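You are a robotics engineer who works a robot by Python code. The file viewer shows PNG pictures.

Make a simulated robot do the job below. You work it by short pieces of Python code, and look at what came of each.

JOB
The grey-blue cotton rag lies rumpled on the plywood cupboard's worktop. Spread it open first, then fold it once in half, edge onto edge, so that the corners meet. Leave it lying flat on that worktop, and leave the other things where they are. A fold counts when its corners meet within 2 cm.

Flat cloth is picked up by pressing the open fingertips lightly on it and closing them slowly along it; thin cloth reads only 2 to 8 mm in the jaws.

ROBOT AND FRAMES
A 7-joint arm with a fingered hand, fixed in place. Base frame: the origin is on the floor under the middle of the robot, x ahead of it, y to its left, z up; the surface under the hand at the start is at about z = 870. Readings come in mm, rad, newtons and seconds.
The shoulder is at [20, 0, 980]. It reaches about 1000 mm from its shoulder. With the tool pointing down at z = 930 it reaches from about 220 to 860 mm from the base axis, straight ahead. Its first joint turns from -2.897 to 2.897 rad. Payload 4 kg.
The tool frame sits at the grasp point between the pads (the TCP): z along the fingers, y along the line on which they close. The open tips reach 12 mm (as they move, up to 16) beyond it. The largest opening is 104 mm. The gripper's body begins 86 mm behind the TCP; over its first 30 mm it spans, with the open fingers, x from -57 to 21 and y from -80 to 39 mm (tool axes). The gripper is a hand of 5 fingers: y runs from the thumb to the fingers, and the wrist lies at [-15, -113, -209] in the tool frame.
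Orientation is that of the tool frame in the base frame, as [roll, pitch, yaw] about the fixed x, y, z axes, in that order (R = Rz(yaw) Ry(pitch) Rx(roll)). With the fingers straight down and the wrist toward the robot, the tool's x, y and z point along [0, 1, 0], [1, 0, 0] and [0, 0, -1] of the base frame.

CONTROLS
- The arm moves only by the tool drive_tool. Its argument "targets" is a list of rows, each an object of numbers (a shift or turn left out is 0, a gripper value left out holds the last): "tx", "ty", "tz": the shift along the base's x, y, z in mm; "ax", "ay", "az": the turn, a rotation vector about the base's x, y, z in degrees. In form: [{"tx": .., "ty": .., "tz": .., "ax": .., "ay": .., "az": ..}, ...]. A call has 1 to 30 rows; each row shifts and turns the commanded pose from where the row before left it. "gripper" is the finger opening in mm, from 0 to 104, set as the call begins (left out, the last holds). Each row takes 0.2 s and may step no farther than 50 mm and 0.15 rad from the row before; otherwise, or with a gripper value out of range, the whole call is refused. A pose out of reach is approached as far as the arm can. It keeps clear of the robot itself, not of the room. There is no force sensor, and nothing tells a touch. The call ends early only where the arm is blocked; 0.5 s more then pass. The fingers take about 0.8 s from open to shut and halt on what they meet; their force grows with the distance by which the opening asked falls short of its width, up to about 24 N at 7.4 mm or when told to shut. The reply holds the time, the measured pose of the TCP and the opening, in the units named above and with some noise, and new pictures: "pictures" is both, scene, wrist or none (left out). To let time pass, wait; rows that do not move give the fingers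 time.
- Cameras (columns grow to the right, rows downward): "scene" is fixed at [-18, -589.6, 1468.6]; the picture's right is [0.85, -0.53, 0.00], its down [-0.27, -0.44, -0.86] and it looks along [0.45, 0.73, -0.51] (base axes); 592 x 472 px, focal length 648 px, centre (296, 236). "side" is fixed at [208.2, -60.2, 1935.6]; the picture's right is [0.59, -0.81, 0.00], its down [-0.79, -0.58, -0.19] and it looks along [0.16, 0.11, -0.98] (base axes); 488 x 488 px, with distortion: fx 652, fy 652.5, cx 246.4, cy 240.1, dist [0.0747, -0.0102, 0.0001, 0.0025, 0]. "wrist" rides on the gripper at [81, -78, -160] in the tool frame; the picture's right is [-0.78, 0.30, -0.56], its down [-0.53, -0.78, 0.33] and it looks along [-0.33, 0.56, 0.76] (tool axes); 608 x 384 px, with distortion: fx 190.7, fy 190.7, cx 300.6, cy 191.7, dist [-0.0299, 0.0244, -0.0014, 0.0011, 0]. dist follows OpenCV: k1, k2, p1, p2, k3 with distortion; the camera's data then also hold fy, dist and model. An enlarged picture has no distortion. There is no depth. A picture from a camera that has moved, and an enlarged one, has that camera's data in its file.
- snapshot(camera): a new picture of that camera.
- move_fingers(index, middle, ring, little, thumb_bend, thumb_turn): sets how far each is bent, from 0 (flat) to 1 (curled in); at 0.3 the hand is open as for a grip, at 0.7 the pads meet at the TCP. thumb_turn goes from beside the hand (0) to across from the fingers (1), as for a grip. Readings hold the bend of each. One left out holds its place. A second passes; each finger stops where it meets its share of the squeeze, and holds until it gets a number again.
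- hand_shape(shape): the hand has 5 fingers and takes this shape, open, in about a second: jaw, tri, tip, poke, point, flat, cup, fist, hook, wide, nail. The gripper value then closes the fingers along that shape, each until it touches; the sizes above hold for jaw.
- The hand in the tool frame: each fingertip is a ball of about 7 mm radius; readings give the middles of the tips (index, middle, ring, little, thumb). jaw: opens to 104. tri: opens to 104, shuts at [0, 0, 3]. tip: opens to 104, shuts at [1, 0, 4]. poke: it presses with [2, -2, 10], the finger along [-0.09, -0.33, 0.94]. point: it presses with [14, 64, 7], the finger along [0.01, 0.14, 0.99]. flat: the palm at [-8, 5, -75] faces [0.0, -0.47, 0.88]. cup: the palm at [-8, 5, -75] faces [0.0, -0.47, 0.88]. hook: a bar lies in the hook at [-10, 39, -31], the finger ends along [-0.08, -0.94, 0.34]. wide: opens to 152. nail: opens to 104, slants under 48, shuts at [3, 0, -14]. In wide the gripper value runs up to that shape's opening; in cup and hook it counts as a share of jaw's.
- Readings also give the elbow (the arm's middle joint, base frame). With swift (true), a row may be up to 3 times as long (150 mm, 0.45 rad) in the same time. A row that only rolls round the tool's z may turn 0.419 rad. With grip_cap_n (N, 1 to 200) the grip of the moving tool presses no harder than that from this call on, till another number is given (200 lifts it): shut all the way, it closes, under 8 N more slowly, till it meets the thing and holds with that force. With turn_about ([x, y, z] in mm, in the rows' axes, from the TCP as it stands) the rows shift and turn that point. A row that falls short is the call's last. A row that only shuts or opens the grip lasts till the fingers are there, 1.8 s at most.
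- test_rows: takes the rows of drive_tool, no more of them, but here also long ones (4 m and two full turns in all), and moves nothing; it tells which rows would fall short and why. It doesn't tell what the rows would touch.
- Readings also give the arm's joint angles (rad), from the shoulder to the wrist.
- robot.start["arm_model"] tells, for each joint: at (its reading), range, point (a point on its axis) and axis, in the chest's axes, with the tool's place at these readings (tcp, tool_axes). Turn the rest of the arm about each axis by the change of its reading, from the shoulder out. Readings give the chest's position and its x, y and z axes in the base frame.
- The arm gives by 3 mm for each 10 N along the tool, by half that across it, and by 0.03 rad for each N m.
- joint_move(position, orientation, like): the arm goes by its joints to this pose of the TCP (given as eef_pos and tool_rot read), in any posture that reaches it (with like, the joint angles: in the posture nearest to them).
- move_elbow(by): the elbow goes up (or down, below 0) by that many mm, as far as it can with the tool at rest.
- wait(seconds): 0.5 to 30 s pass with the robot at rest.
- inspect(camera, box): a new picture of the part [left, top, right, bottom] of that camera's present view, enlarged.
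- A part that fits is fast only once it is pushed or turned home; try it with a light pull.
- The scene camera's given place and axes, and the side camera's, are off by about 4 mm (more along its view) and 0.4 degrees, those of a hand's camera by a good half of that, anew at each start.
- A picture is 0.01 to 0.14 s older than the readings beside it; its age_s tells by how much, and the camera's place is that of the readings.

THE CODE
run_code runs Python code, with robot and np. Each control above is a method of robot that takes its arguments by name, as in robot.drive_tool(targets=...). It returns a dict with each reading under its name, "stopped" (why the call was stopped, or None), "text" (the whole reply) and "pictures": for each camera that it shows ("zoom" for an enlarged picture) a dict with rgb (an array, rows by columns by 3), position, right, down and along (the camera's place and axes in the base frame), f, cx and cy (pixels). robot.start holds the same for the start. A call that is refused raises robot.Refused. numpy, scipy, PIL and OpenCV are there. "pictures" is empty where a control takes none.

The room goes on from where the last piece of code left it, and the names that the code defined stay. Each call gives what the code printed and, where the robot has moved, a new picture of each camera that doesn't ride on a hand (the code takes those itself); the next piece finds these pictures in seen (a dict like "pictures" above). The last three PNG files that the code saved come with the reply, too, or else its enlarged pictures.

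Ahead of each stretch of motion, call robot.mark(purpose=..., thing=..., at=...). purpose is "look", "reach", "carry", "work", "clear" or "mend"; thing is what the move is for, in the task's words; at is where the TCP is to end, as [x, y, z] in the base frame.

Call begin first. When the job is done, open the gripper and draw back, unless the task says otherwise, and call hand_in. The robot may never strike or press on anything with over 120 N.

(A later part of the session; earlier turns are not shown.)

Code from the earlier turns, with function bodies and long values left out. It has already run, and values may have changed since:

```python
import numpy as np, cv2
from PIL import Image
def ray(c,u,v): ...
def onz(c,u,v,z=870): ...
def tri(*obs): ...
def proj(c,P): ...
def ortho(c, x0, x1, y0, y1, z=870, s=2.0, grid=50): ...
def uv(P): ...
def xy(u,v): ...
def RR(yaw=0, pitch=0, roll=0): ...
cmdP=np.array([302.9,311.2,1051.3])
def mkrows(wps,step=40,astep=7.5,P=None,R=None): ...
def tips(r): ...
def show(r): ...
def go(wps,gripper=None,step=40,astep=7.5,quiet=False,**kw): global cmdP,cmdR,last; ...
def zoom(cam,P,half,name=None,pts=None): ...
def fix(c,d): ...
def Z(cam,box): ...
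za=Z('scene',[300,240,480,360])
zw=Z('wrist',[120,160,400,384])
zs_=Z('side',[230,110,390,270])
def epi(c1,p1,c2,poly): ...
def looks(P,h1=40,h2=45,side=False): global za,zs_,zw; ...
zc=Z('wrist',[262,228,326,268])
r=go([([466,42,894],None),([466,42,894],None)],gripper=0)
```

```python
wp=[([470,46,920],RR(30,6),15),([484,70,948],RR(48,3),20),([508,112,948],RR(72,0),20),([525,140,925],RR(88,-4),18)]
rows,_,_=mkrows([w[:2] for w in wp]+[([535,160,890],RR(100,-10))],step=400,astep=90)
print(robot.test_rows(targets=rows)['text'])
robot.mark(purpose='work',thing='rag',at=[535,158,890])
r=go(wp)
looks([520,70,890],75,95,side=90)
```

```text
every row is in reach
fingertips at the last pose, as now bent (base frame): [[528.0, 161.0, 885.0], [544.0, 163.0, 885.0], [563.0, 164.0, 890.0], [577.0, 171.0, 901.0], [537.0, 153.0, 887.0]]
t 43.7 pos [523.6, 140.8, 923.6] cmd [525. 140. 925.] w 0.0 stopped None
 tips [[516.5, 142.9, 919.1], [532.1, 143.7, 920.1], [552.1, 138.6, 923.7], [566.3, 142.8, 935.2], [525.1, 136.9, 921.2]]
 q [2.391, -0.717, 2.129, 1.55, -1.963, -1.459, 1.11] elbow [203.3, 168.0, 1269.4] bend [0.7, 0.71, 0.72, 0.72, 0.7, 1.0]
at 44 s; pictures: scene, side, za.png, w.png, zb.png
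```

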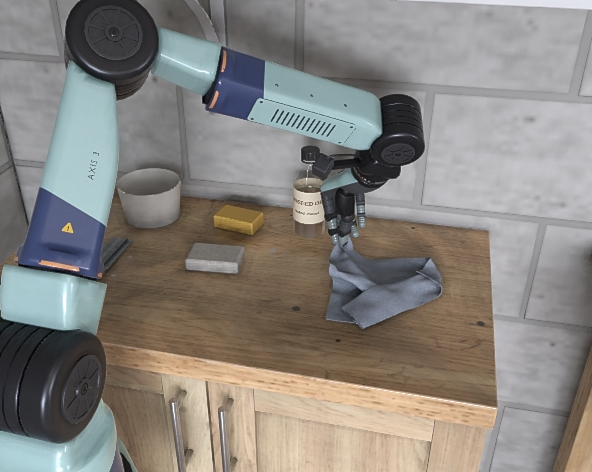

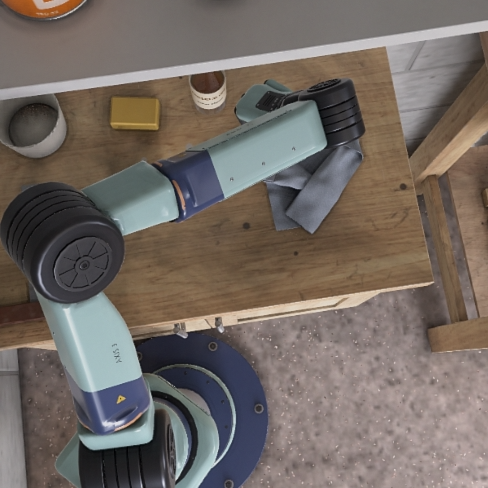

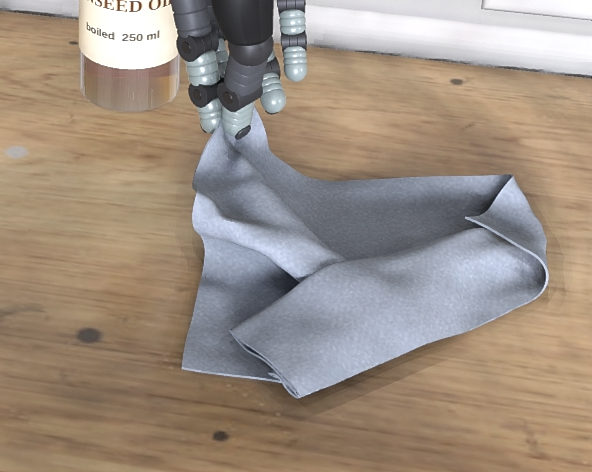

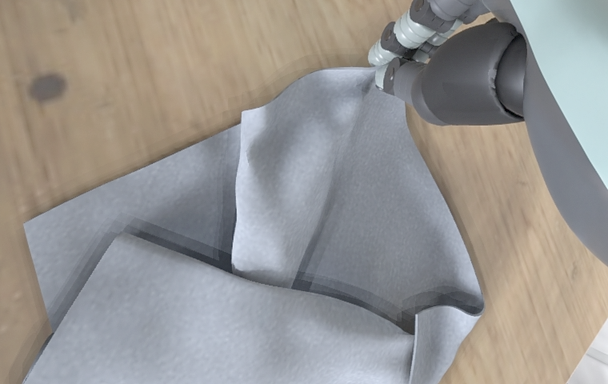

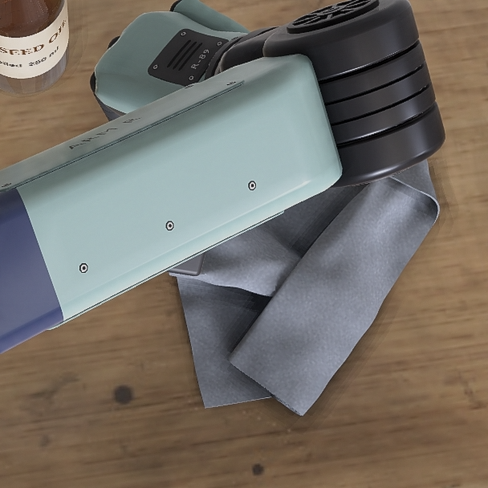

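```python
r=go([([536,156,905],RR(96,-5),15),([543,166,888],RR(100,-6),12)],quiet=True)
robot.mark(purpose='clear',thing='rag',at=[520,100,965])
r=go([([543,168,889],None)],gripper=20,quiet=True)
r=go([([544,174,912],None,14),([535,150,950],RR(88,-3),28),([505,60,965],RR(62,0),35)],gripper=30)
looks([530,50,880],65,95,side=90)
```

```text
t 48.7 pos [507.2, 58.0, 965.1] cmd [505.  60. 965.] w 31.5 stopped None
 tips [[512.3, 80.3, 961.3], [527.8, 72.5, 961.4], [542.6, 65.6, 964.8], [555.4, 58.7, 977.2], [496.5, 37.4, 962.8]]
 q [2.332, -0.599, 1.881, 1.745, -1.883, -1.381, 1.292] elbow [167.8, 153.9, 1294.5] bend [0.59, 0.59, 0.58, 0.59, 0.57, 1.0]
at 49 s; pictures: scene, side, za.png, w.png, zb.png
```

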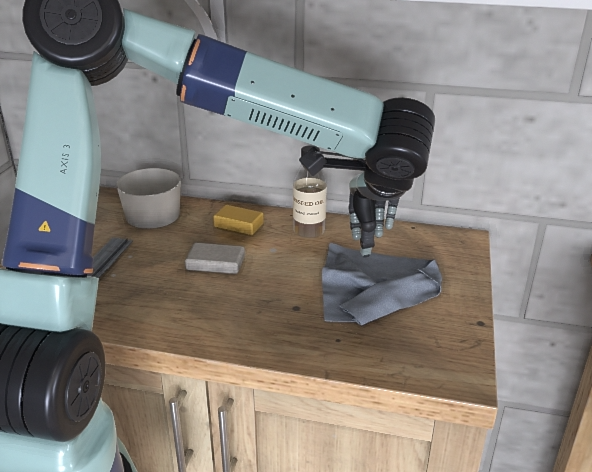

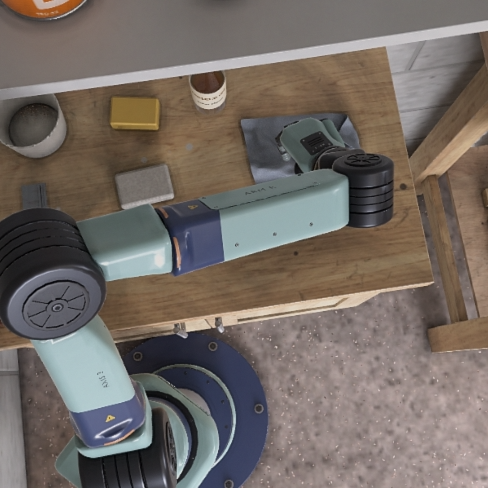

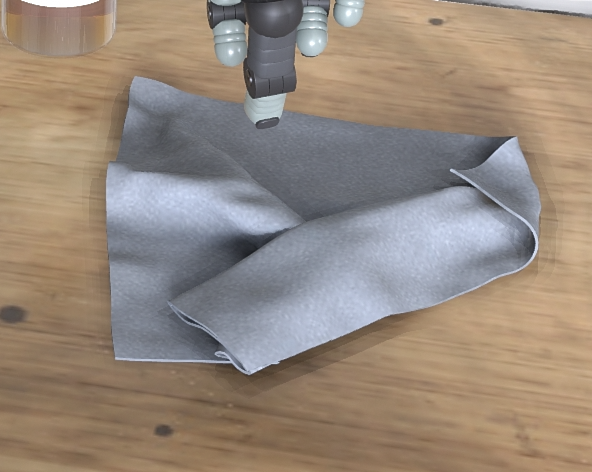

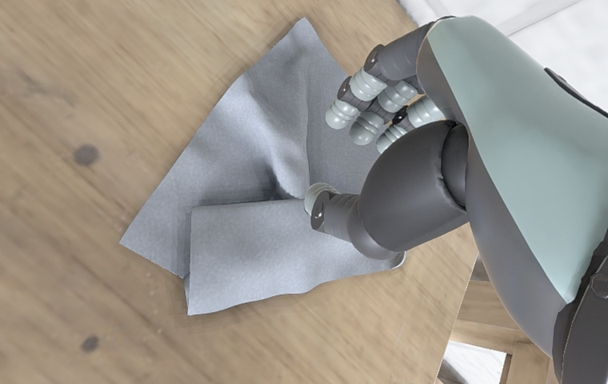

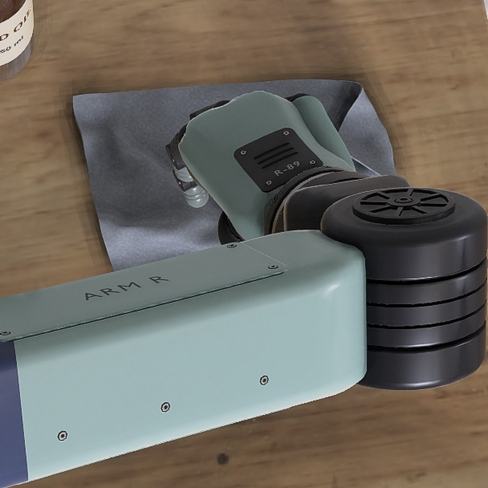

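```python
print('D',tri((za,134,76),(zw,304,16),(zs_,73,96)))
print('C',tri((za,115,358),(zw,119,243)))
print('B',tri((za,249,373),(zw,188,316)))
print('Z',tri((za,168,303),(zw,191,207)))
print('Afold',tri((za,516,138),(zs_,362,86)))
print('Atip',onz(za,451,170,885),onz(za,451,170,895))
zb1=Z('scene',[335,285,410,335]);zb2=Z('wrist',[205,240,345,335])
Image.fromarray(zb1['rgb']).save('za.png');Image.fromarray((255*(zb2['rgb']/255.)**0.65).astype(np.uint8)).resize((1216,768),Image.BICUBIC).save('w.png')
```

```text
D (array([542.5, 193.5, 880.9]), [1.5, 3.3, 2.8])
C (array([419.7,  29.1, 873.3]), [0.8, 0.8])
B (array([455.4, -12.1, 878.1]), [1.5, 1.5])
Z (array([455.6,  44.4, 876.8]), [1.5, 1.5])
Afold (array([653.9,  49.8, 888.5]), [0.7, 0.7])
Atip [614.59507106  49.35324773 885.        ] [603.8488322   38.36523159 895.        ]
at 49 s; pictures: za.png, w.png
```

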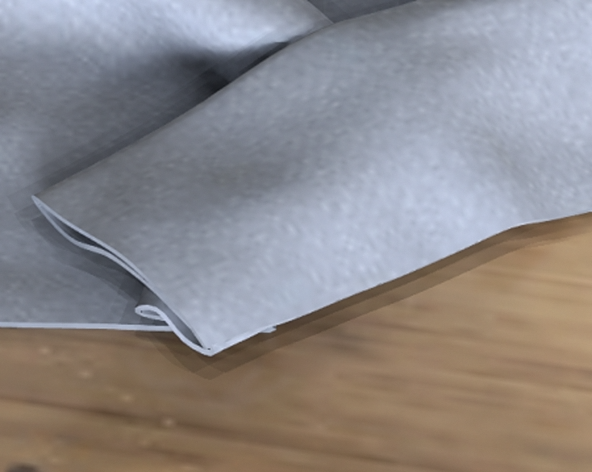

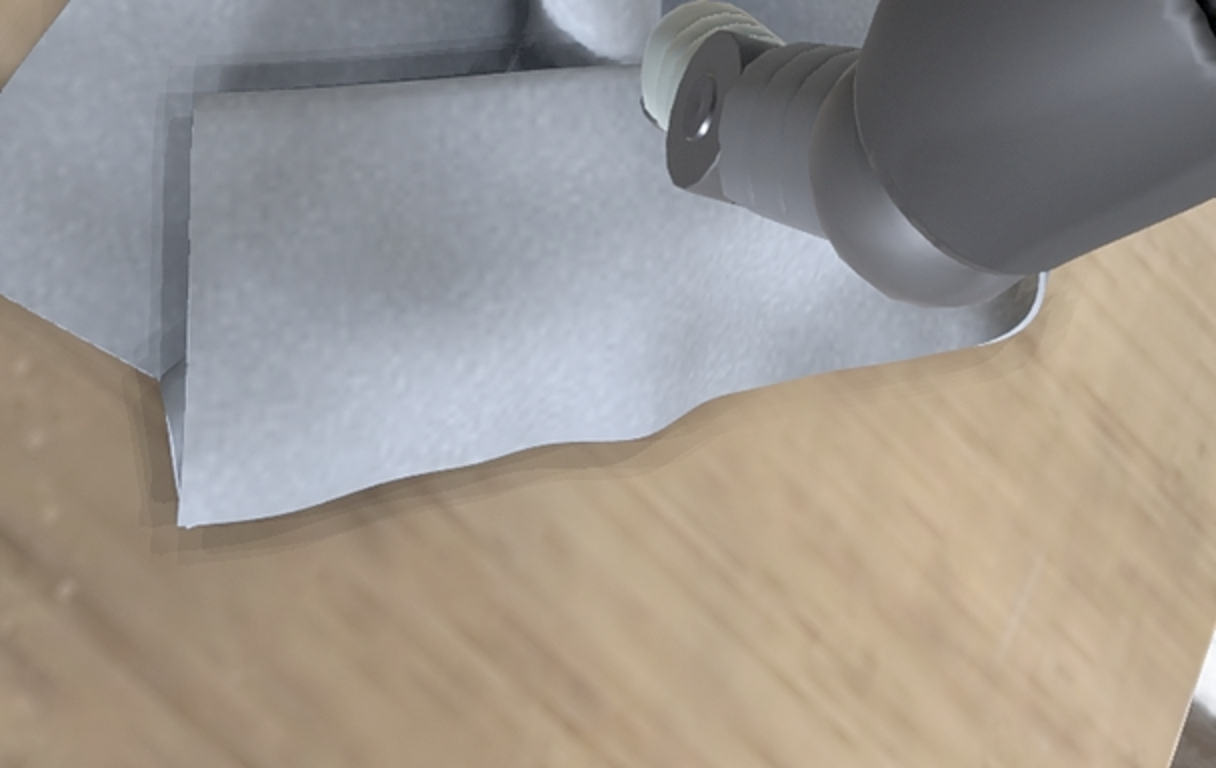

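```python
robot.mark(purpose='reach',thing='rag',at=[477,-2,885])
r=go([([482,8,925],RR(76,6),30),([477,-2,898],RR(80,8),20),([477,-2,885],None,7)],gripper=40)
looks([475,0,880],30,50)
Image.open('za.png').save('za0.png')
f=np.array([np.cos(np.radians(80)),np.sin(np.radians(80)),0])
r=go([(cmdP-f*10,None,5)],gripper=22)
looks([475,-5,880],30,50)
```

```text
t 50.5 pos [478.5, -4.2, 885.5] cmd [477.  -2. 885.] w 40.6 stopped None
 tips [[477.5, 24.1, 886.1], [494.1, 20.5, 885.3], [511.1, 18.3, 890.4], [525.0, 16.1, 901.5], [474.9, -31.5, 879.8]]
 q [2.676, -0.778, 2.046, 1.772, -1.801, -1.667, 0.73] elbow [258.5, 121.3, 1249.3] bend [0.55, 0.55, 0.55, 0.54, 0.53, 1.0]
t 51.5 pos [475.7, -12.3, 886.8] cmd [475.3 -11.8 885. ] w 25.7 stopped None
 tips [[473.0, 7.7, 885.8], [490.0, 4.0, 885.3], [505.6, 0.4, 889.0], [521.3, -1.8, 901.2], [472.3, -32.0, 880.9]]
 q [2.695, -0.782, 2.042, 1.77, -1.808, -1.679, 0.714] elbow [262.8, 116.2, 1247.5] bend [0.61, 0.62, 0.62, 0.62, 0.59, 1.0]
at 52 s; pictures: scene, side, za0.png, za.png, w.png
```

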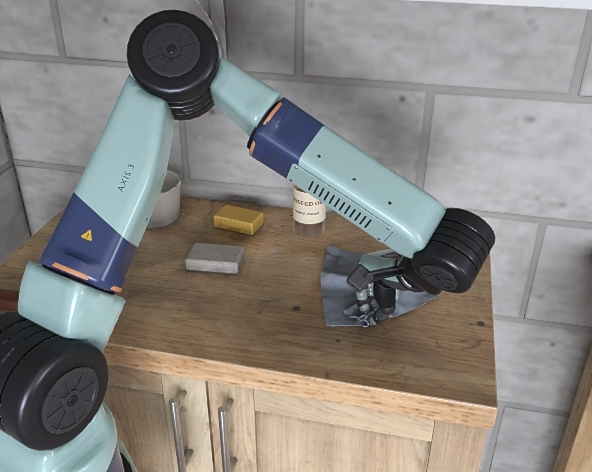

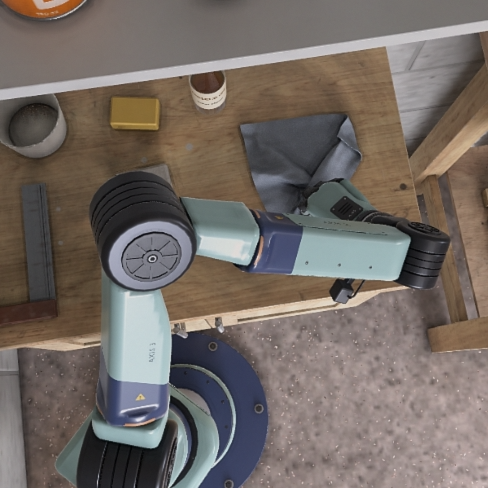

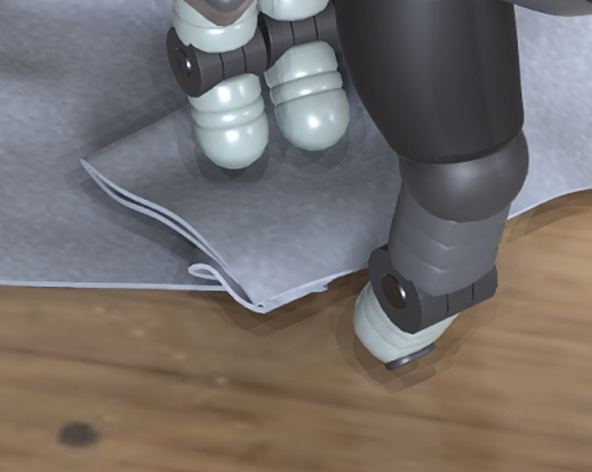

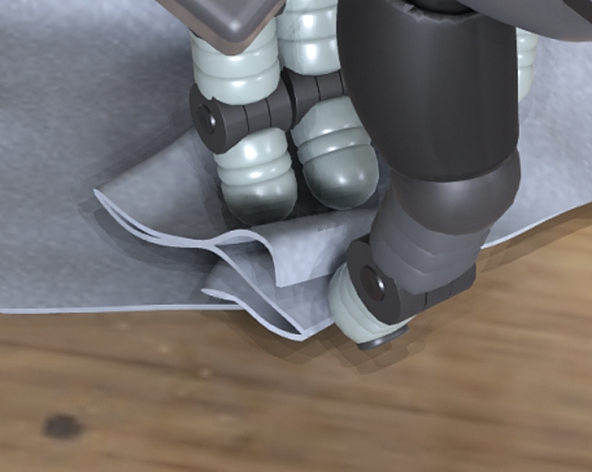

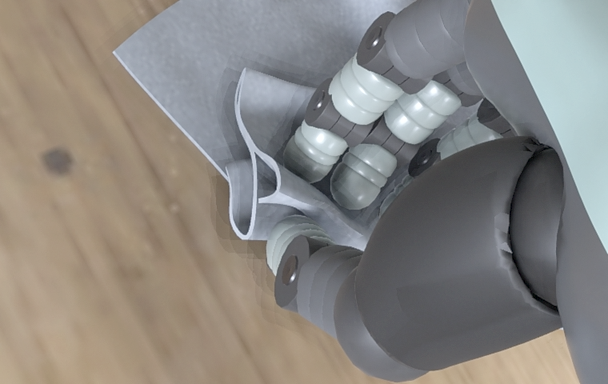

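```python
print('B',tri((za,280,286),(zw,259,201)))
print('arch',epi(za,(250,233),zw,[(255,150),(270,160),(278,175),(275,192),(259,201)]))
print('2nd',[epi(za,p,zw,[(250,145),(256,175),(255,205),(248,238)]) for p in [(225,255),(250,285),(280,320)]])
print('fold',tri((za,303,338),(zw,245,239)))
print('Z',tri((za,95,190),(zw,245,68)))
zb1=Z('scene',[348,302,388,334]);zb2=Z('wrist',[255,205,325,250])
Image.fromarray(zb1['rgb']).save('za.png');Image.fromarray((255*(zb2['rgb']/255.)**0.65).astype(np.uint8)).resize((1216,768),Image.BICUBIC).save('w.png')
```

```text
B (array([460. , -15.8, 883.2]), [1.5, 1.5])
arch (array([455.6, -13.9, 896.3]), [0.0, 0.0])
2nd [(array([451.7, -11.9, 891.5]), [0.0, 0.0]), (array([457.6, -12.5, 882.5]), [0.0, 0.0]), (array([460.9, -17.9, 876.4]), [0.0, 0.0])]
fold (array([461.5, -22.6, 875. ]), [1.0, 1.0])
Z (array([444.8,  17.8, 889.3]), [1.1, 1.1])
at 52 s; pictures: za.png, w.png
```

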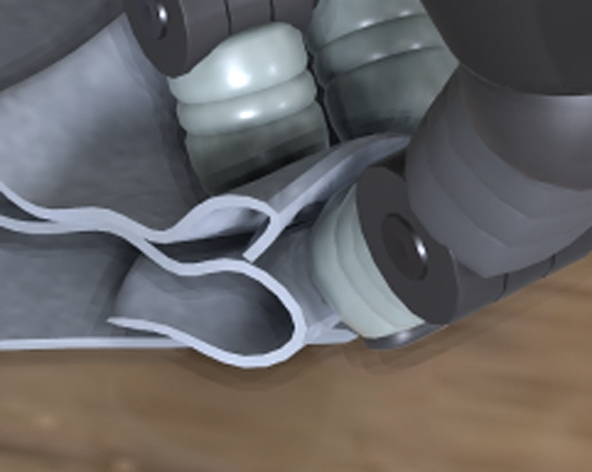

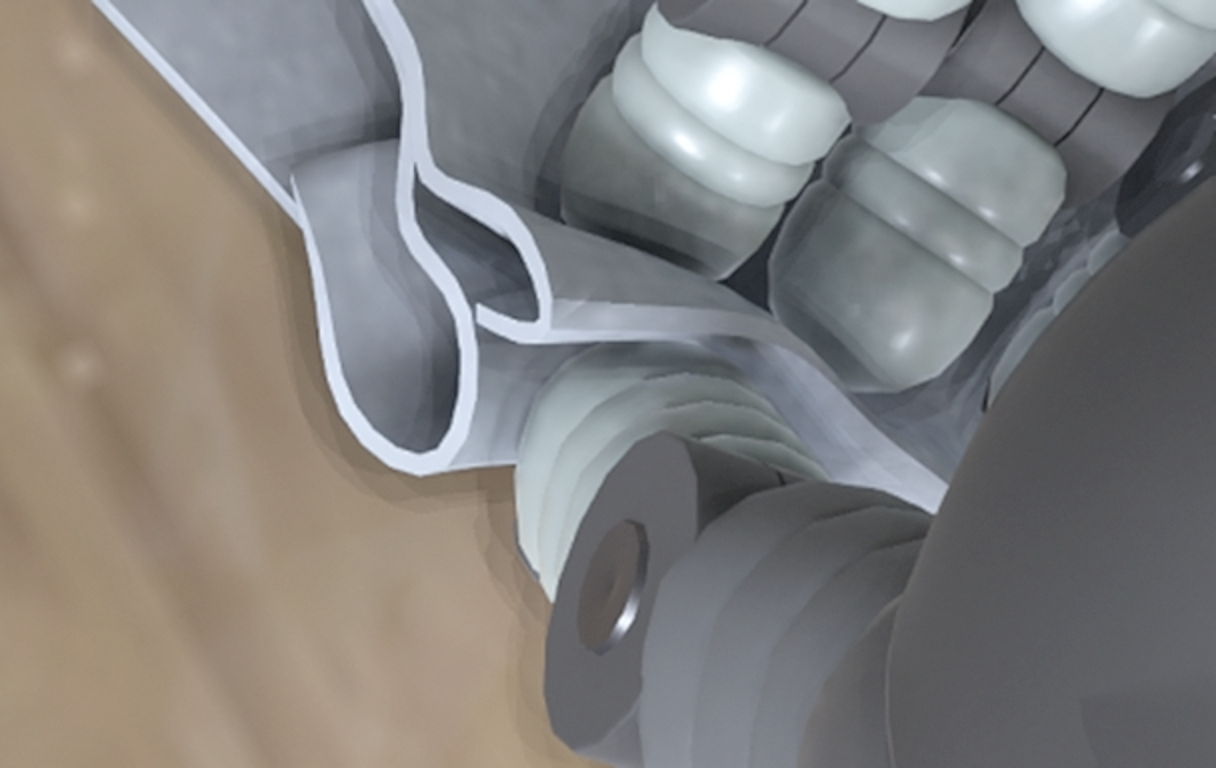

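```python
print('B',tri((zb1,247,258),(zb2,239,154)))
top=np.array([(420,170),(460,190),(510,215),(540,270),(545,325),(515,335),(478,308)])/2
low=np.array([(405,150),(405,220),(440,270),(468,330),(465,420),(430,465),(370,445),(325,380),(310,260),(295,180)])/2
for p in [(165,238),(200,212),(235,200),(270,212)]: print('top',p,epi(zb1,p,zb2,top[:5]))
for p in [(180,267),(240,266),(285,295)]: print('low',p,epi(zb1,p,zb2,low[:5]))
for p in [(298,340),(255,360),(190,335),(112,320)]: print('low',p,epi(zb1,p,zb2,low[4:]))
r=robot.wait(seconds=0.5);show(r)
looks([475,-5,880],22,36)
```

```text
B (array([455.8, -18.4, 892.1]), [1.0, 1.0])
top (165, 238) (array([453. , -10.8, 890.7]), [0.0, 0.0])
top (200, 212) (array([454.2, -14.5, 895.9]), [0.0, 0.0])
top (235, 200) (array([452.7, -21.5, 902.6]), [0.0, 0.0])
top (270, 212) (array([455. , -22.7, 900.8]), [0.9, 0.9])
low (180, 267) (array([452.1, -14.6, 890.1]), [0.0, 0.0])
low (240, 266) (array([453. , -22.6, 895.2]), [0.0, 0.0])
low (285, 295) (array([456.3, -24.4, 891.3]), [0.8, 0.8])
low (298, 340) (array([458. , -24.6, 885.2]), [0.9, 0.9])
low (255, 360) (array([454.9, -23.4, 883.5]), [0.0, 0.0])
low (190, 335) (array([448. , -21.9, 888.4]), [0.0, 0.0])
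low (112, 320) (array([447.7, -10. , 882.3]), [0.0, 0.0])
t 52.5 pos [475.6, -12.4, 886.8] cmd [475.3 -11.8 885. ] w 15.8 stopped None
 tips [[472.3, 1.9, 885.7], [489.4, -1.4, 885.0], [504.6, -7.6, 888.1], [518.6, -10.5, 900.2], [473.7, -25.9, 882.8]]
 q [2.695, -0.782, 2.042, 1.77, -1.808, -1.679, 0.714] elbow [262.8, 116.2, 1247.5] bend [0.66, 0.65, 0.68, 0.68, 0.64, 1.0]
at 53 s; pictures: scene, side, za.png, w.png
```

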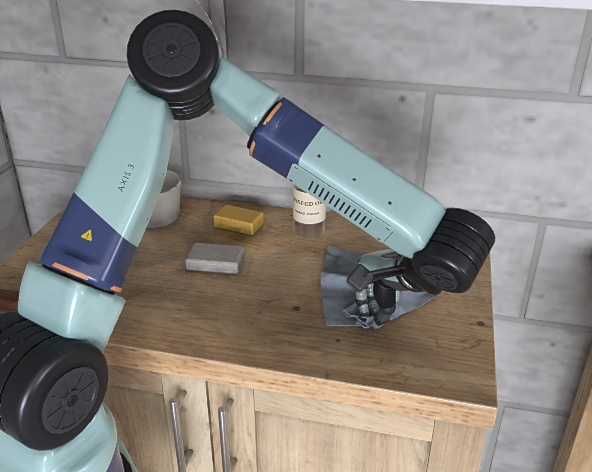

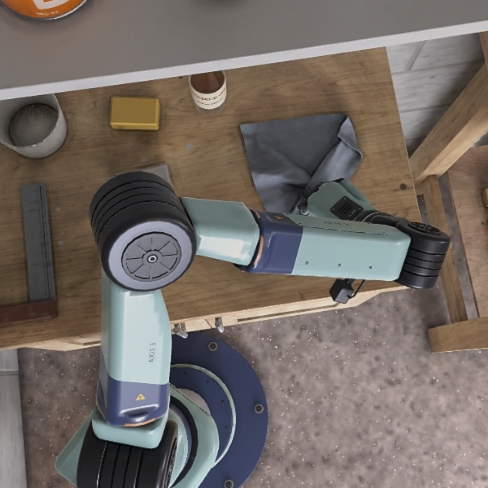

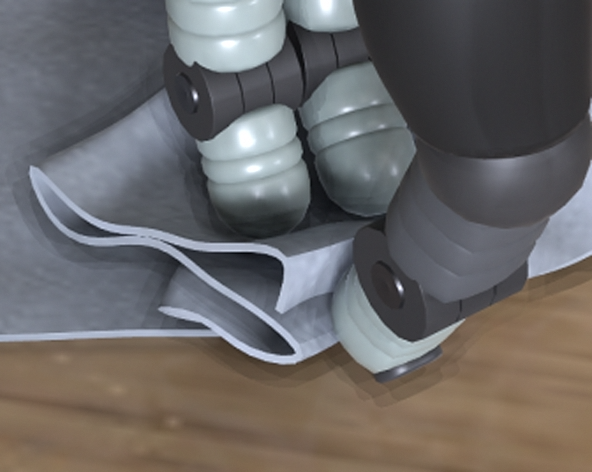

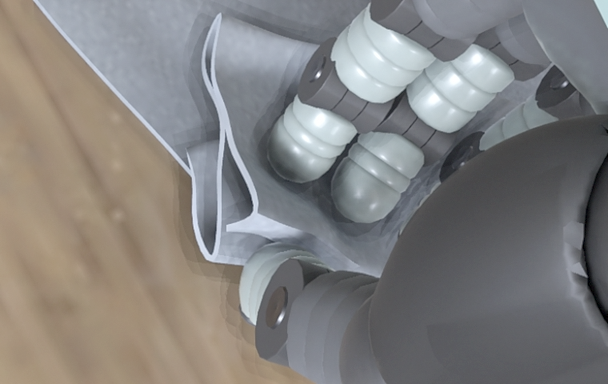

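```python
r=go([(cmdP+[0,0,9],None,5)])
looks([475,-8,885],22,36)
```

```text
t 53.7 pos [476.3, -12.5, 894.4] cmd [475.3 -11.8 894. ] w 20.5 stopped None
 tips [[473.2, 6.3, 892.6], [490.8, 4.2, 893.4], [507.2, -1.1, 897.8], [520.5, -4.7, 908.6], [472.7, -30.0, 889.3]]
 q [2.688, -0.771, 2.03, 1.765, -1.817, -1.688, 0.728] elbow [259.1, 113.6, 1251.7] bend [0.62, 0.62, 0.62, 0.64, 0.62, 1.0]
at 54 s; pictures: scene, side, za.png, w.png
```

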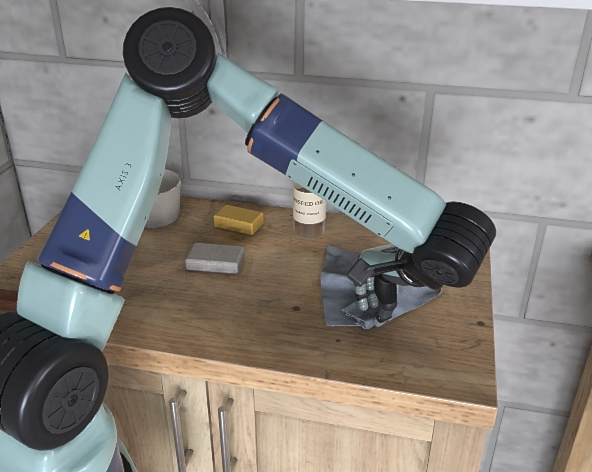

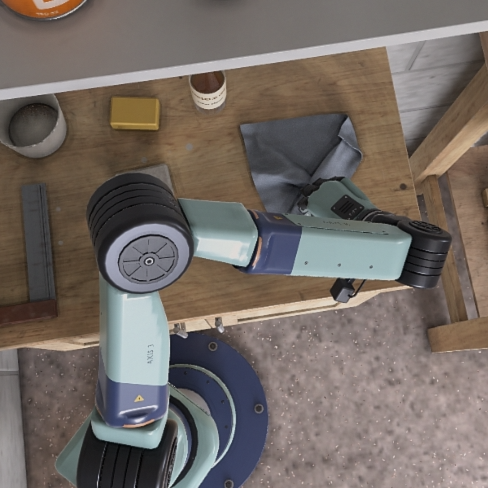

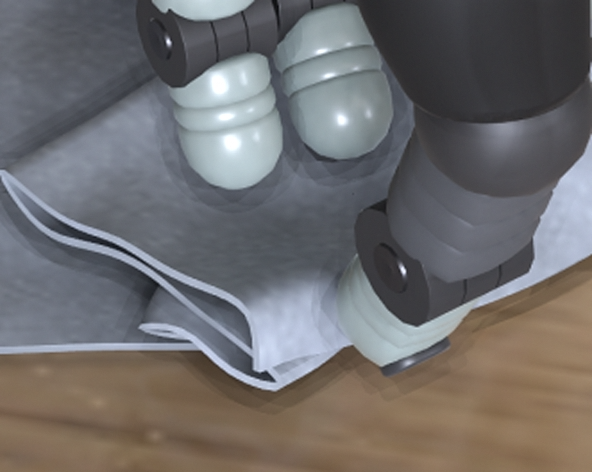

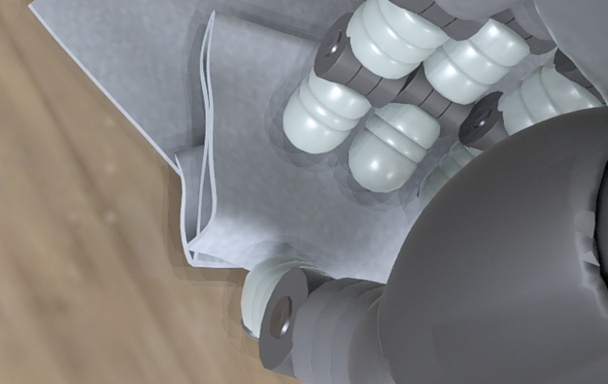

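```python
robot.mark(purpose='mend',thing='rag',at=[472,-48,885])
r=go([([475,-24,896],RR(80,5),8),([475,-24,887],None,5)],gripper=60)
r=go([([471,-48,885.5],None,6)])
looks([475,-25,880],28,48)
```

```text
t 54.9 pos [476.1, -24.5, 887.9] cmd [475. -24. 887.] w 58.7 stopped None
 tips [[476.6, 13.4, 886.8], [493.2, 9.8, 887.5], [510.4, 7.4, 890.4], [525.3, 5.8, 904.1], [469.3, -61.0, 881.1]]
 q [2.686, -0.791, 2.011, 1.751, -1.84, -1.674, 0.726] elbow [261.9, 119.0, 1246.4] bend [0.47, 0.47, 0.47, 0.48, 0.49, 1.0]
t 56.3 pos [472.2, -47.4, 886.5] cmd [471.  -48.  885.5] w 58.7 stopped None
 tips [[472.6, -9.5, 885.5], [489.2, -13.0, 886.2], [506.4, -15.4, 889.0], [521.3, -17.0, 902.8], [465.5, -83.9, 879.6]]
 q [2.744, -0.798, 2.018, 1.74, -1.859, -1.695, 0.688] elbow [270.4, 105.3, 1245.6] bend [0.47, 0.47, 0.47, 0.48, 0.49, 1.0]
at 56 s; pictures: scene, side, za.png, w.png
```

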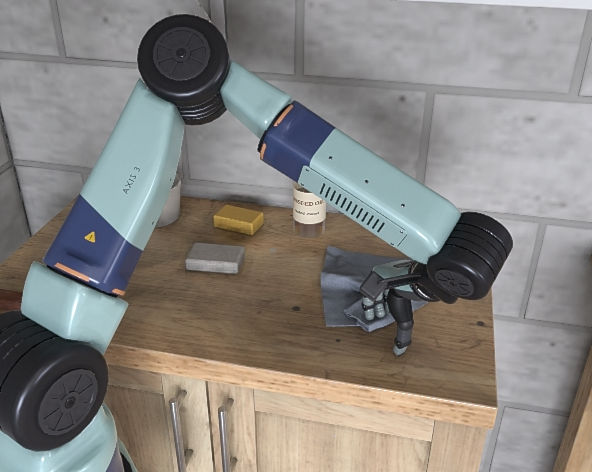

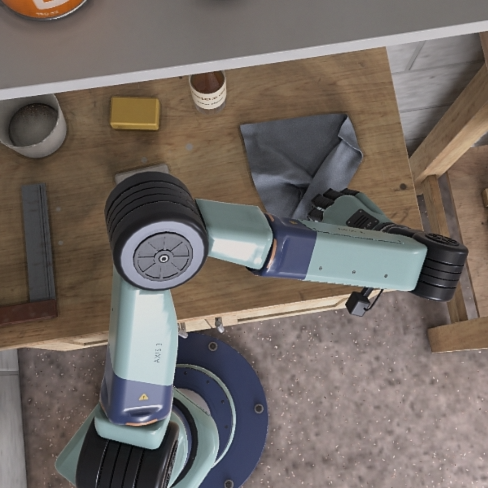

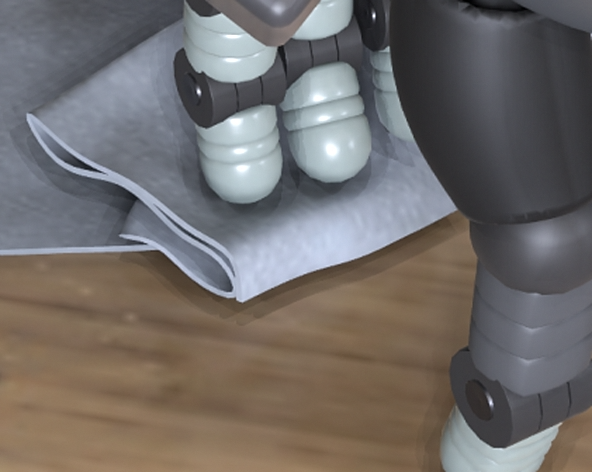

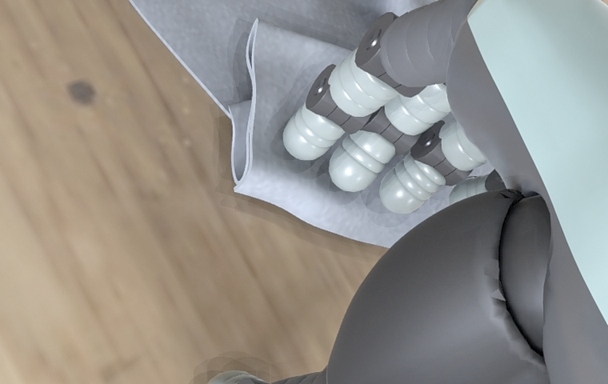

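```python
print('B',tri((za,241,300),(zw,235,191)))
hemw=[(235,191),(280,206),(305,222),(340,235),(390,247)]
for p in [(270,285),(310,272),(350,262),(400,238)]: print(p,epi(za,p,zw,hemw))
print('Z',tri((za,28,116),(zw,257,19)))
print('pleat',tri((za,120,237),(zw,228,107)))
zb1=Z('scene',[350,295,420,345]);zb2=Z('wrist',[225,190,335,260])
Image.fromarray(zb1['rgb']).save('za.png');Image.fromarray((255*(zb2['rgb']/255.)**0.65).astype(np.uint8)).resize((1216,768),Image.BICUBIC).save('w.png')
```

```text
B (array([451. , -36.8, 885.1]), [1.0, 1.0])
(270, 285) (array([461.3, -33.4, 881.5]), [0.0, 0.0])
(310, 272) (array([470.1, -33. , 880.2]), [0.0, 0.0])
(350, 262) (array([479.1, -32.8, 878.5]), [0.0, 0.0])
(400, 238) (array([490.6, -32. , 878.3]), [0.1, 0.1])
Z (array([442.3,  10.4, 895.5]), [0.8, 0.8])
pleat (array([442.9, -15.1, 887. ]), [0.0, 0.0])
at 56 s; pictures: za.png, w.png
```

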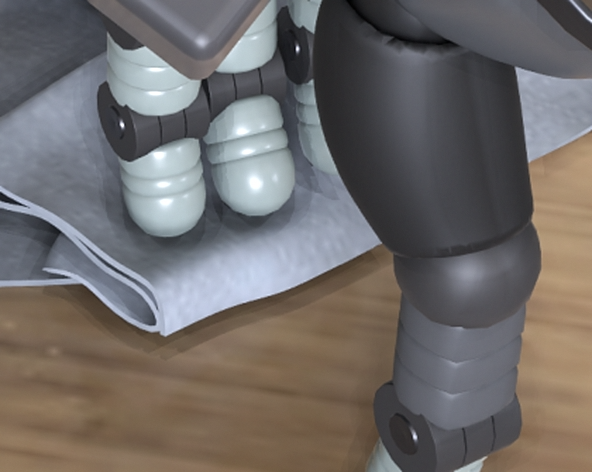

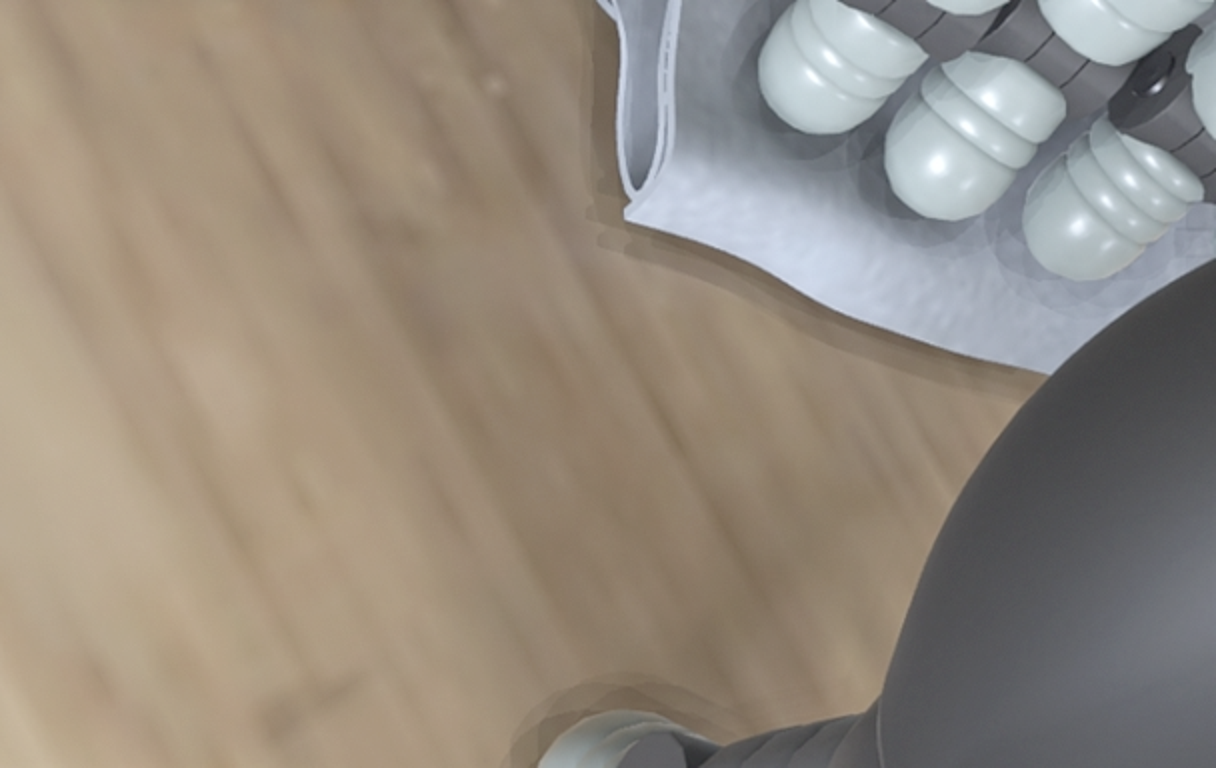

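```python
wp=[([478,-80,884.5],RR(80,3),7)]
rows,_,_=mkrows([w[:2] for w in wp]+[([560,-110,900],RR(105,0))],step=400,astep=90)
print(robot.test_rows(targets=rows)['text'])
robot.mark(purpose='work',thing='rag',at=[478,-80,885])
r=go(wp)
looks([478,-45,880],32,52)
```

```text
would fall short: row 2 (row 2: joint 1, 6 at its end (1 is at the shoulder); short by 29.0 mm and 0.14 rad; another posture of the arm reaches the last pose)
fingertips at the last pose, as now bent (base frame): [[545.0, -76.0, 896.0], [562.0, -72.0, 896.0], [578.0, -67.0, 899.0], [592.0, -62.0, 913.0], [570.0, -147.0, 897.0]]
t 57.7 pos [477.2, -80.8, 885.1] cmd [478.  -80.  884.5] w 58.7 stopped None
 tips [[477.7, -42.9, 882.6], [494.3, -46.5, 883.5], [511.5, -48.8, 886.3], [526.4, -50.0, 900.1], [470.4, -117.5, 879.6]]
 q [2.808, -0.838, 2.009, 1.679, -1.876, -1.717, 0.668] elbow [289.7, 89.3, 1232.4] bend [0.47, 0.47, 0.47, 0.48, 0.49, 1.0]
at 58 s; pictures: scene, side, za.png, w.png
```

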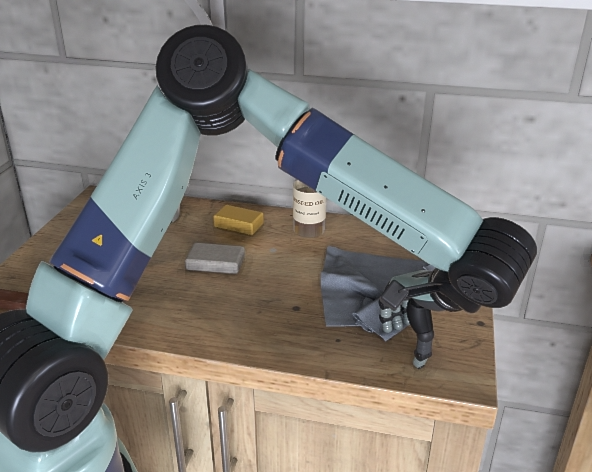

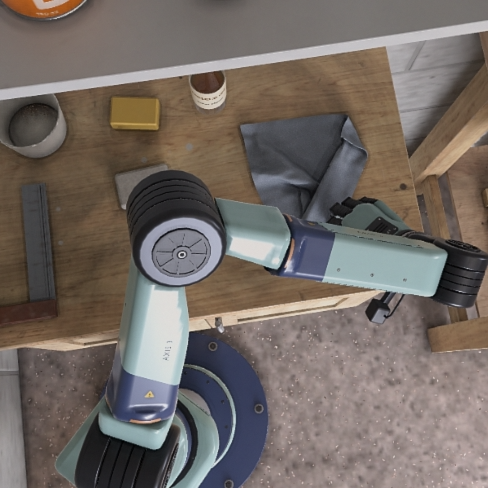

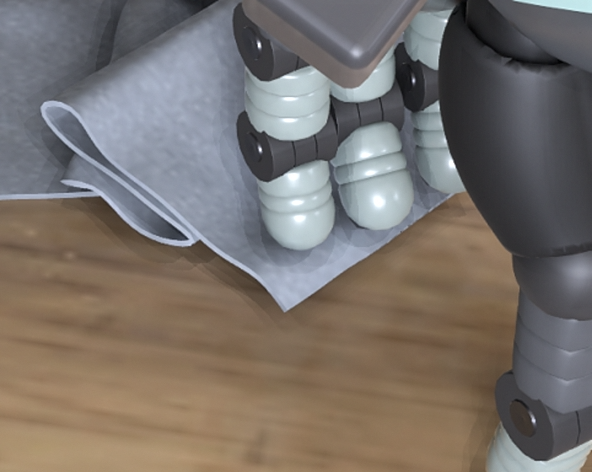

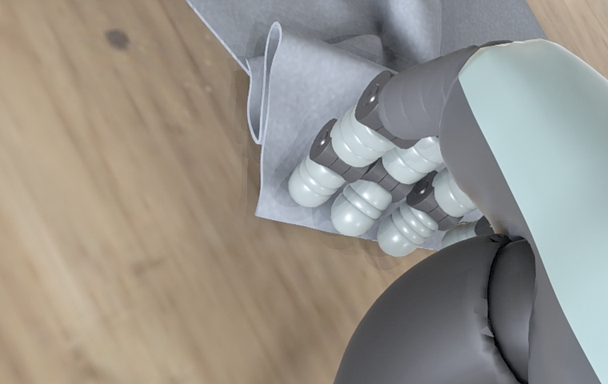

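```python
print('B',tri((za,285,311),(zw,256,215)),'lobe',tri((za,195,242),(zw,258,143)),'Z',tri((za,44,105),(zw,276,22)))
def tcp_for_index(p,R,off=None):
    off=np.array(last['fingertips'][0]) if off is None else np.array(off)
    return np.array(p)-R@off
for yaw in (90,80,70,60,45):
    for tgt in ([550,-100,879],[580,-85,879]):
        R_=RR(yaw,-2,0);p=tcp_for_index(tgt,R_)
        rows,_,_=mkrows([(p,R_)],step=400,astep=90)
        print(yaw,tgt,p.round(),robot.test_rows(targets=rows)['text'].split('\n')[0])
```

```text
B (array([463.5, -58.3, 877.5]), [0.8, 0.8]) lobe (array([455.4, -40.7, 885.7]), [0.5, 0.5]) Z (array([ 4.496e+02, -5.000e-01,  8.934e+02]), [0.7, 0.7])
90 [550, -100, 879] [ 556. -137.  885.] would fall short: row 1 (row 1: joint 1, 6 at its end (1 is at the shoulder); short by 26.0 mm and 0.052 rad; another posture of the arm reaches the last pose)
90 [580, -85, 879] [ 586. -122.  885.] would fall short: row 1 (row 1: joint 1, 6 at its end (1 is at the shoulder); short by 34.0 mm and 0.052 rad; another posture of the arm reaches the last pose)
80 [550, -100, 879] [ 550. -138.  885.] would fall short: row 1 (row 1: joint 1, 6 at its end (1 is at the shoulder); short by 12.0 mm and 0.017 rad; another posture of the arm reaches the last pose)
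80 [580, -85, 879] [ 580. -123.  885.] would fall short: row 1 (row 1: joint 1, 6 at its end (1 is at the shoulder); short by 14.0 mm and 0.0 rad; another posture of the arm reaches the last pose)
70 [550, -100, 879] [ 543. -137.  885.] every row is in reach
70 [580, -85, 879] [ 573. -122.  885.] every row is in reach
60 [550, -100, 879] [ 537. -135.  885.] every row is in reach
60 [580, -85, 879] [ 567. -120.  885.] every row is in reach
45 [550, -100, 879] [ 528. -130.  885.] every row is in reach
45 [580, -85, 879] [ 558. -115.  885.] every row is in reach
at 58 s; pictures: scene, side
```

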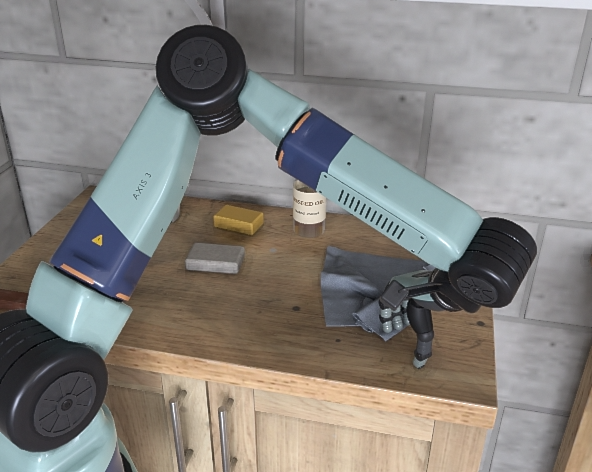

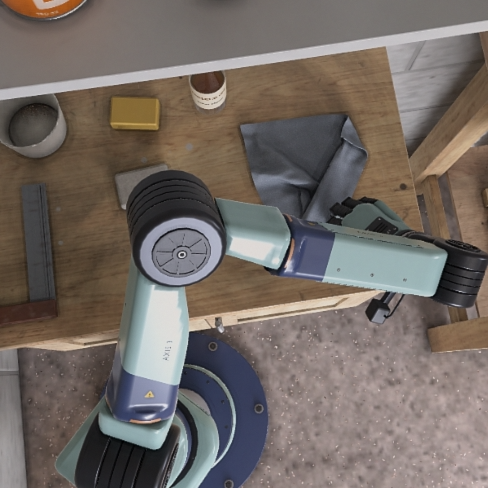

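```python
def ix(p,R,st=None):
    w=(tcp_for_index(p,R),R)
    return w+(st,) if st else w
wp=[ix([479,-52,877.8],RR(79,-2,-8),5),ix([490,-76,877.6],RR(76,-3,-12),12),ix([520,-92,877.6],RR(73,-3,-12),14)]
robot.mark(purpose='work',thing='rag',at=[float(v) for v in wp[-1][0]])
r=go(wp)
looks([510,-20,880],55,80,side=90)
```

```text
t 59.8 pos [514.1, -128.2, 885.0] cmd [ 514.1 -128.7  885.1] w 58.9 stopped None
 tips [[519.3, -92.0, 878.4], [535.5, -96.6, 881.9], [551.6, -100.2, 888.1], [563.8, -100.7, 904.3], [503.6, -164.4, 883.4]]
 q [2.808, -0.834, 1.957, 1.695, -1.773, -1.534, 0.613] elbow [285.1, 93.9, 1234.2] bend [0.48, 0.47, 0.47, 0.48, 0.48, 1.0]
at 60 s; pictures: scene, side, za.png, w.png, zb.png
```

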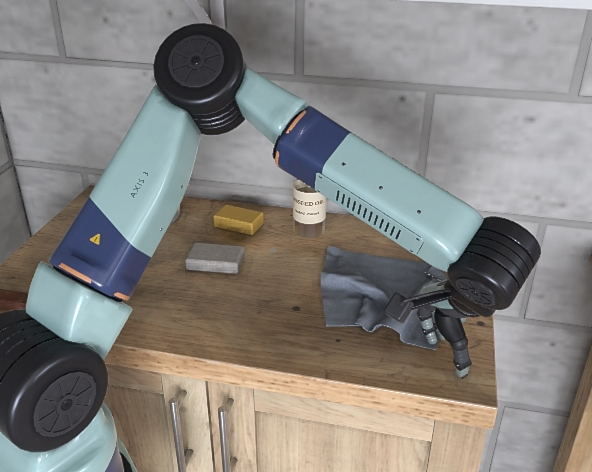

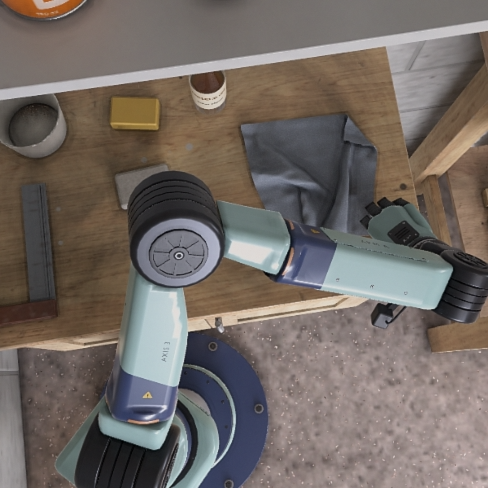

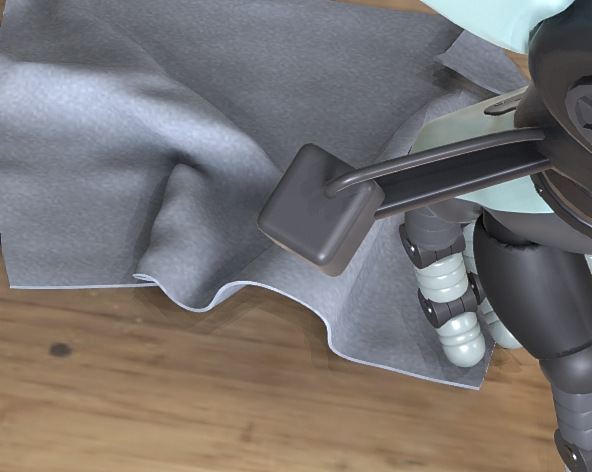

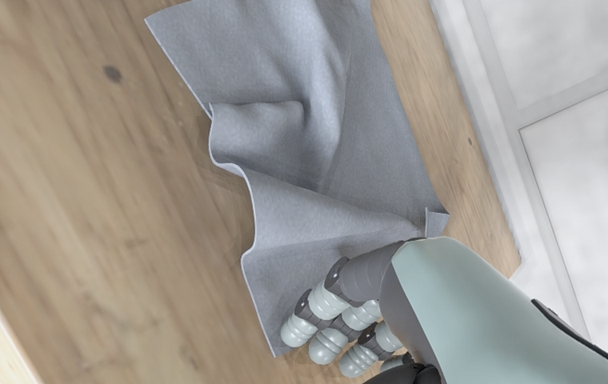

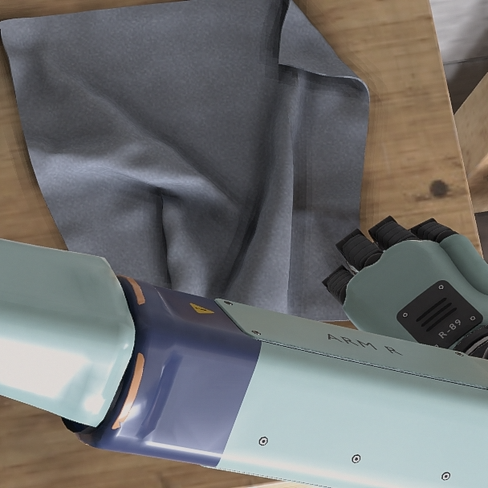

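```python
wp=[ix([548,-99,877.6],RR(71,-3,-12),14),ix([578,-99,877.6],RR(70,-3,-12),14)]
rows,_,_=mkrows([w[:2] for w in wp],step=400,astep=90)
print(robot.test_rows(targets=rows)['text'])
robot.mark(purpose='work',thing='rag',at=[float(v) for v in wp[-1][0]])
r=go(wp)
looks([550,10,880],70,90,side=100)
```

```text
every row is in reach
fingertips at the last pose, as now bent (base frame): [[579.0, -100.0, 877.0], [595.0, -104.0, 881.0], [610.0, -110.0, 887.0], [622.0, -111.0, 904.0], [559.0, -171.0, 883.0]]
t 61.4 pos [571.9, -134.2, 884.7] cmd [ 570.8 -134.8  884.4] w 59.2 stopped None
 tips [[579.3, -97.1, 879.0], [594.8, -103.7, 881.6], [610.8, -108.1, 887.8], [622.9, -109.2, 904.0], [559.6, -169.9, 883.1]]
 q [2.868, -0.92, 1.993, 1.52, -1.702, -1.531, 0.75] elbow [309.0, 83.6, 1213.2] bend [0.47, 0.47, 0.47, 0.48, 0.48, 1.0]
at 61 s; pictures: scene, side, za.png, w.png, zb.png
```

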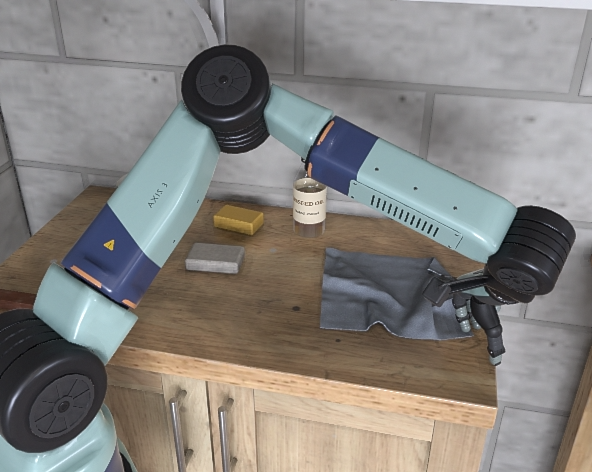

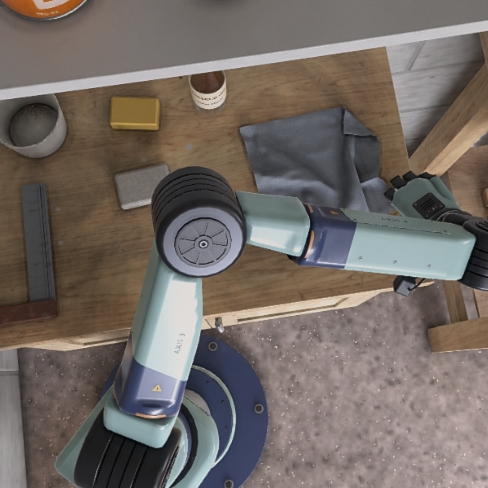

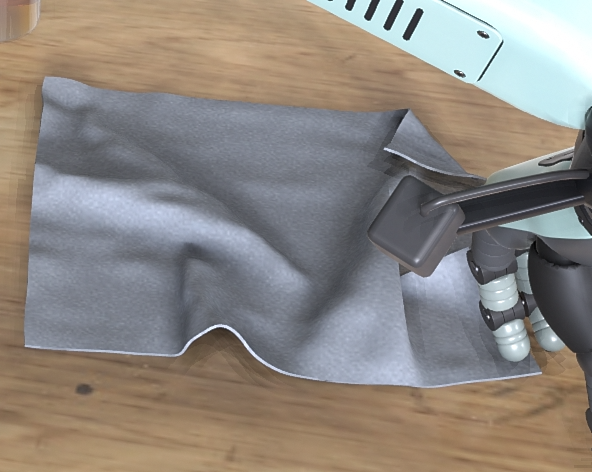

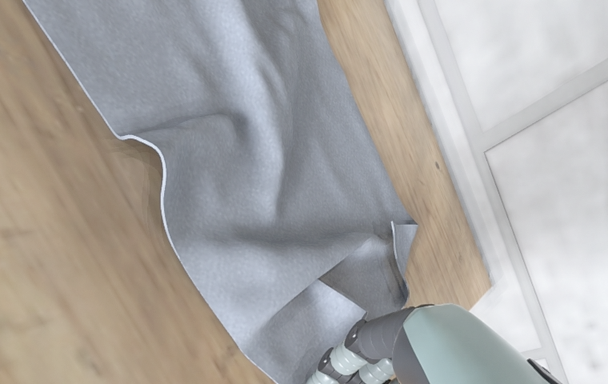

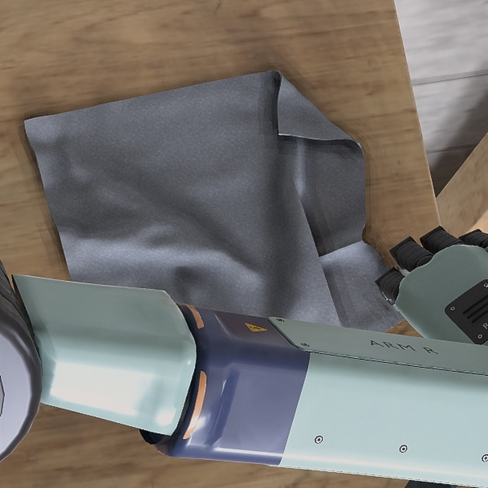

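```python
print('tip',tri((zs_,279,134),(za,385,149),(zw,392,222)))
print('F1',tri((zs_,275,73),(za,409,109),(zw,418,225)))
print('F2',tri((zs_,357,142),(za,486,178)))
print('D',tri((zs_,24,121),(za,45,76)))
print('C',onz(za,25,346,872),'B',onz(za,541,374,873))
print('ridge',tri((zs_,298,190),(zw,372,237)))
zb1=Z('scene',[400,245,470,300]);zb2=Z('side',[320,95,400,175])
Image.fromarray(zb1['rgb']).save('za.png');Image.fromarray(zb2['rgb']).save('zb.png')
```

```text
tip (array([626.4,  37.8, 884.8]), [1.1, 1.7, 2.1])
F1 (array([666.1,  65.2, 878.7]), [0.9, 2.3, 1.8])
F2 (array([650.1,  -8.7, 889.1]), [2.5, 2.5])
D (array([531.3, 186.9, 880.6]), [1.0, 1.0])
C [406.90832671  19.51925787 872.        ] B [ 581.93437786 -112.1649755   873.        ]
ridge (array([598.4,   3.7, 890.3]), [1.1, 1.1])
at 61 s; pictures: za.png, zb.png
```

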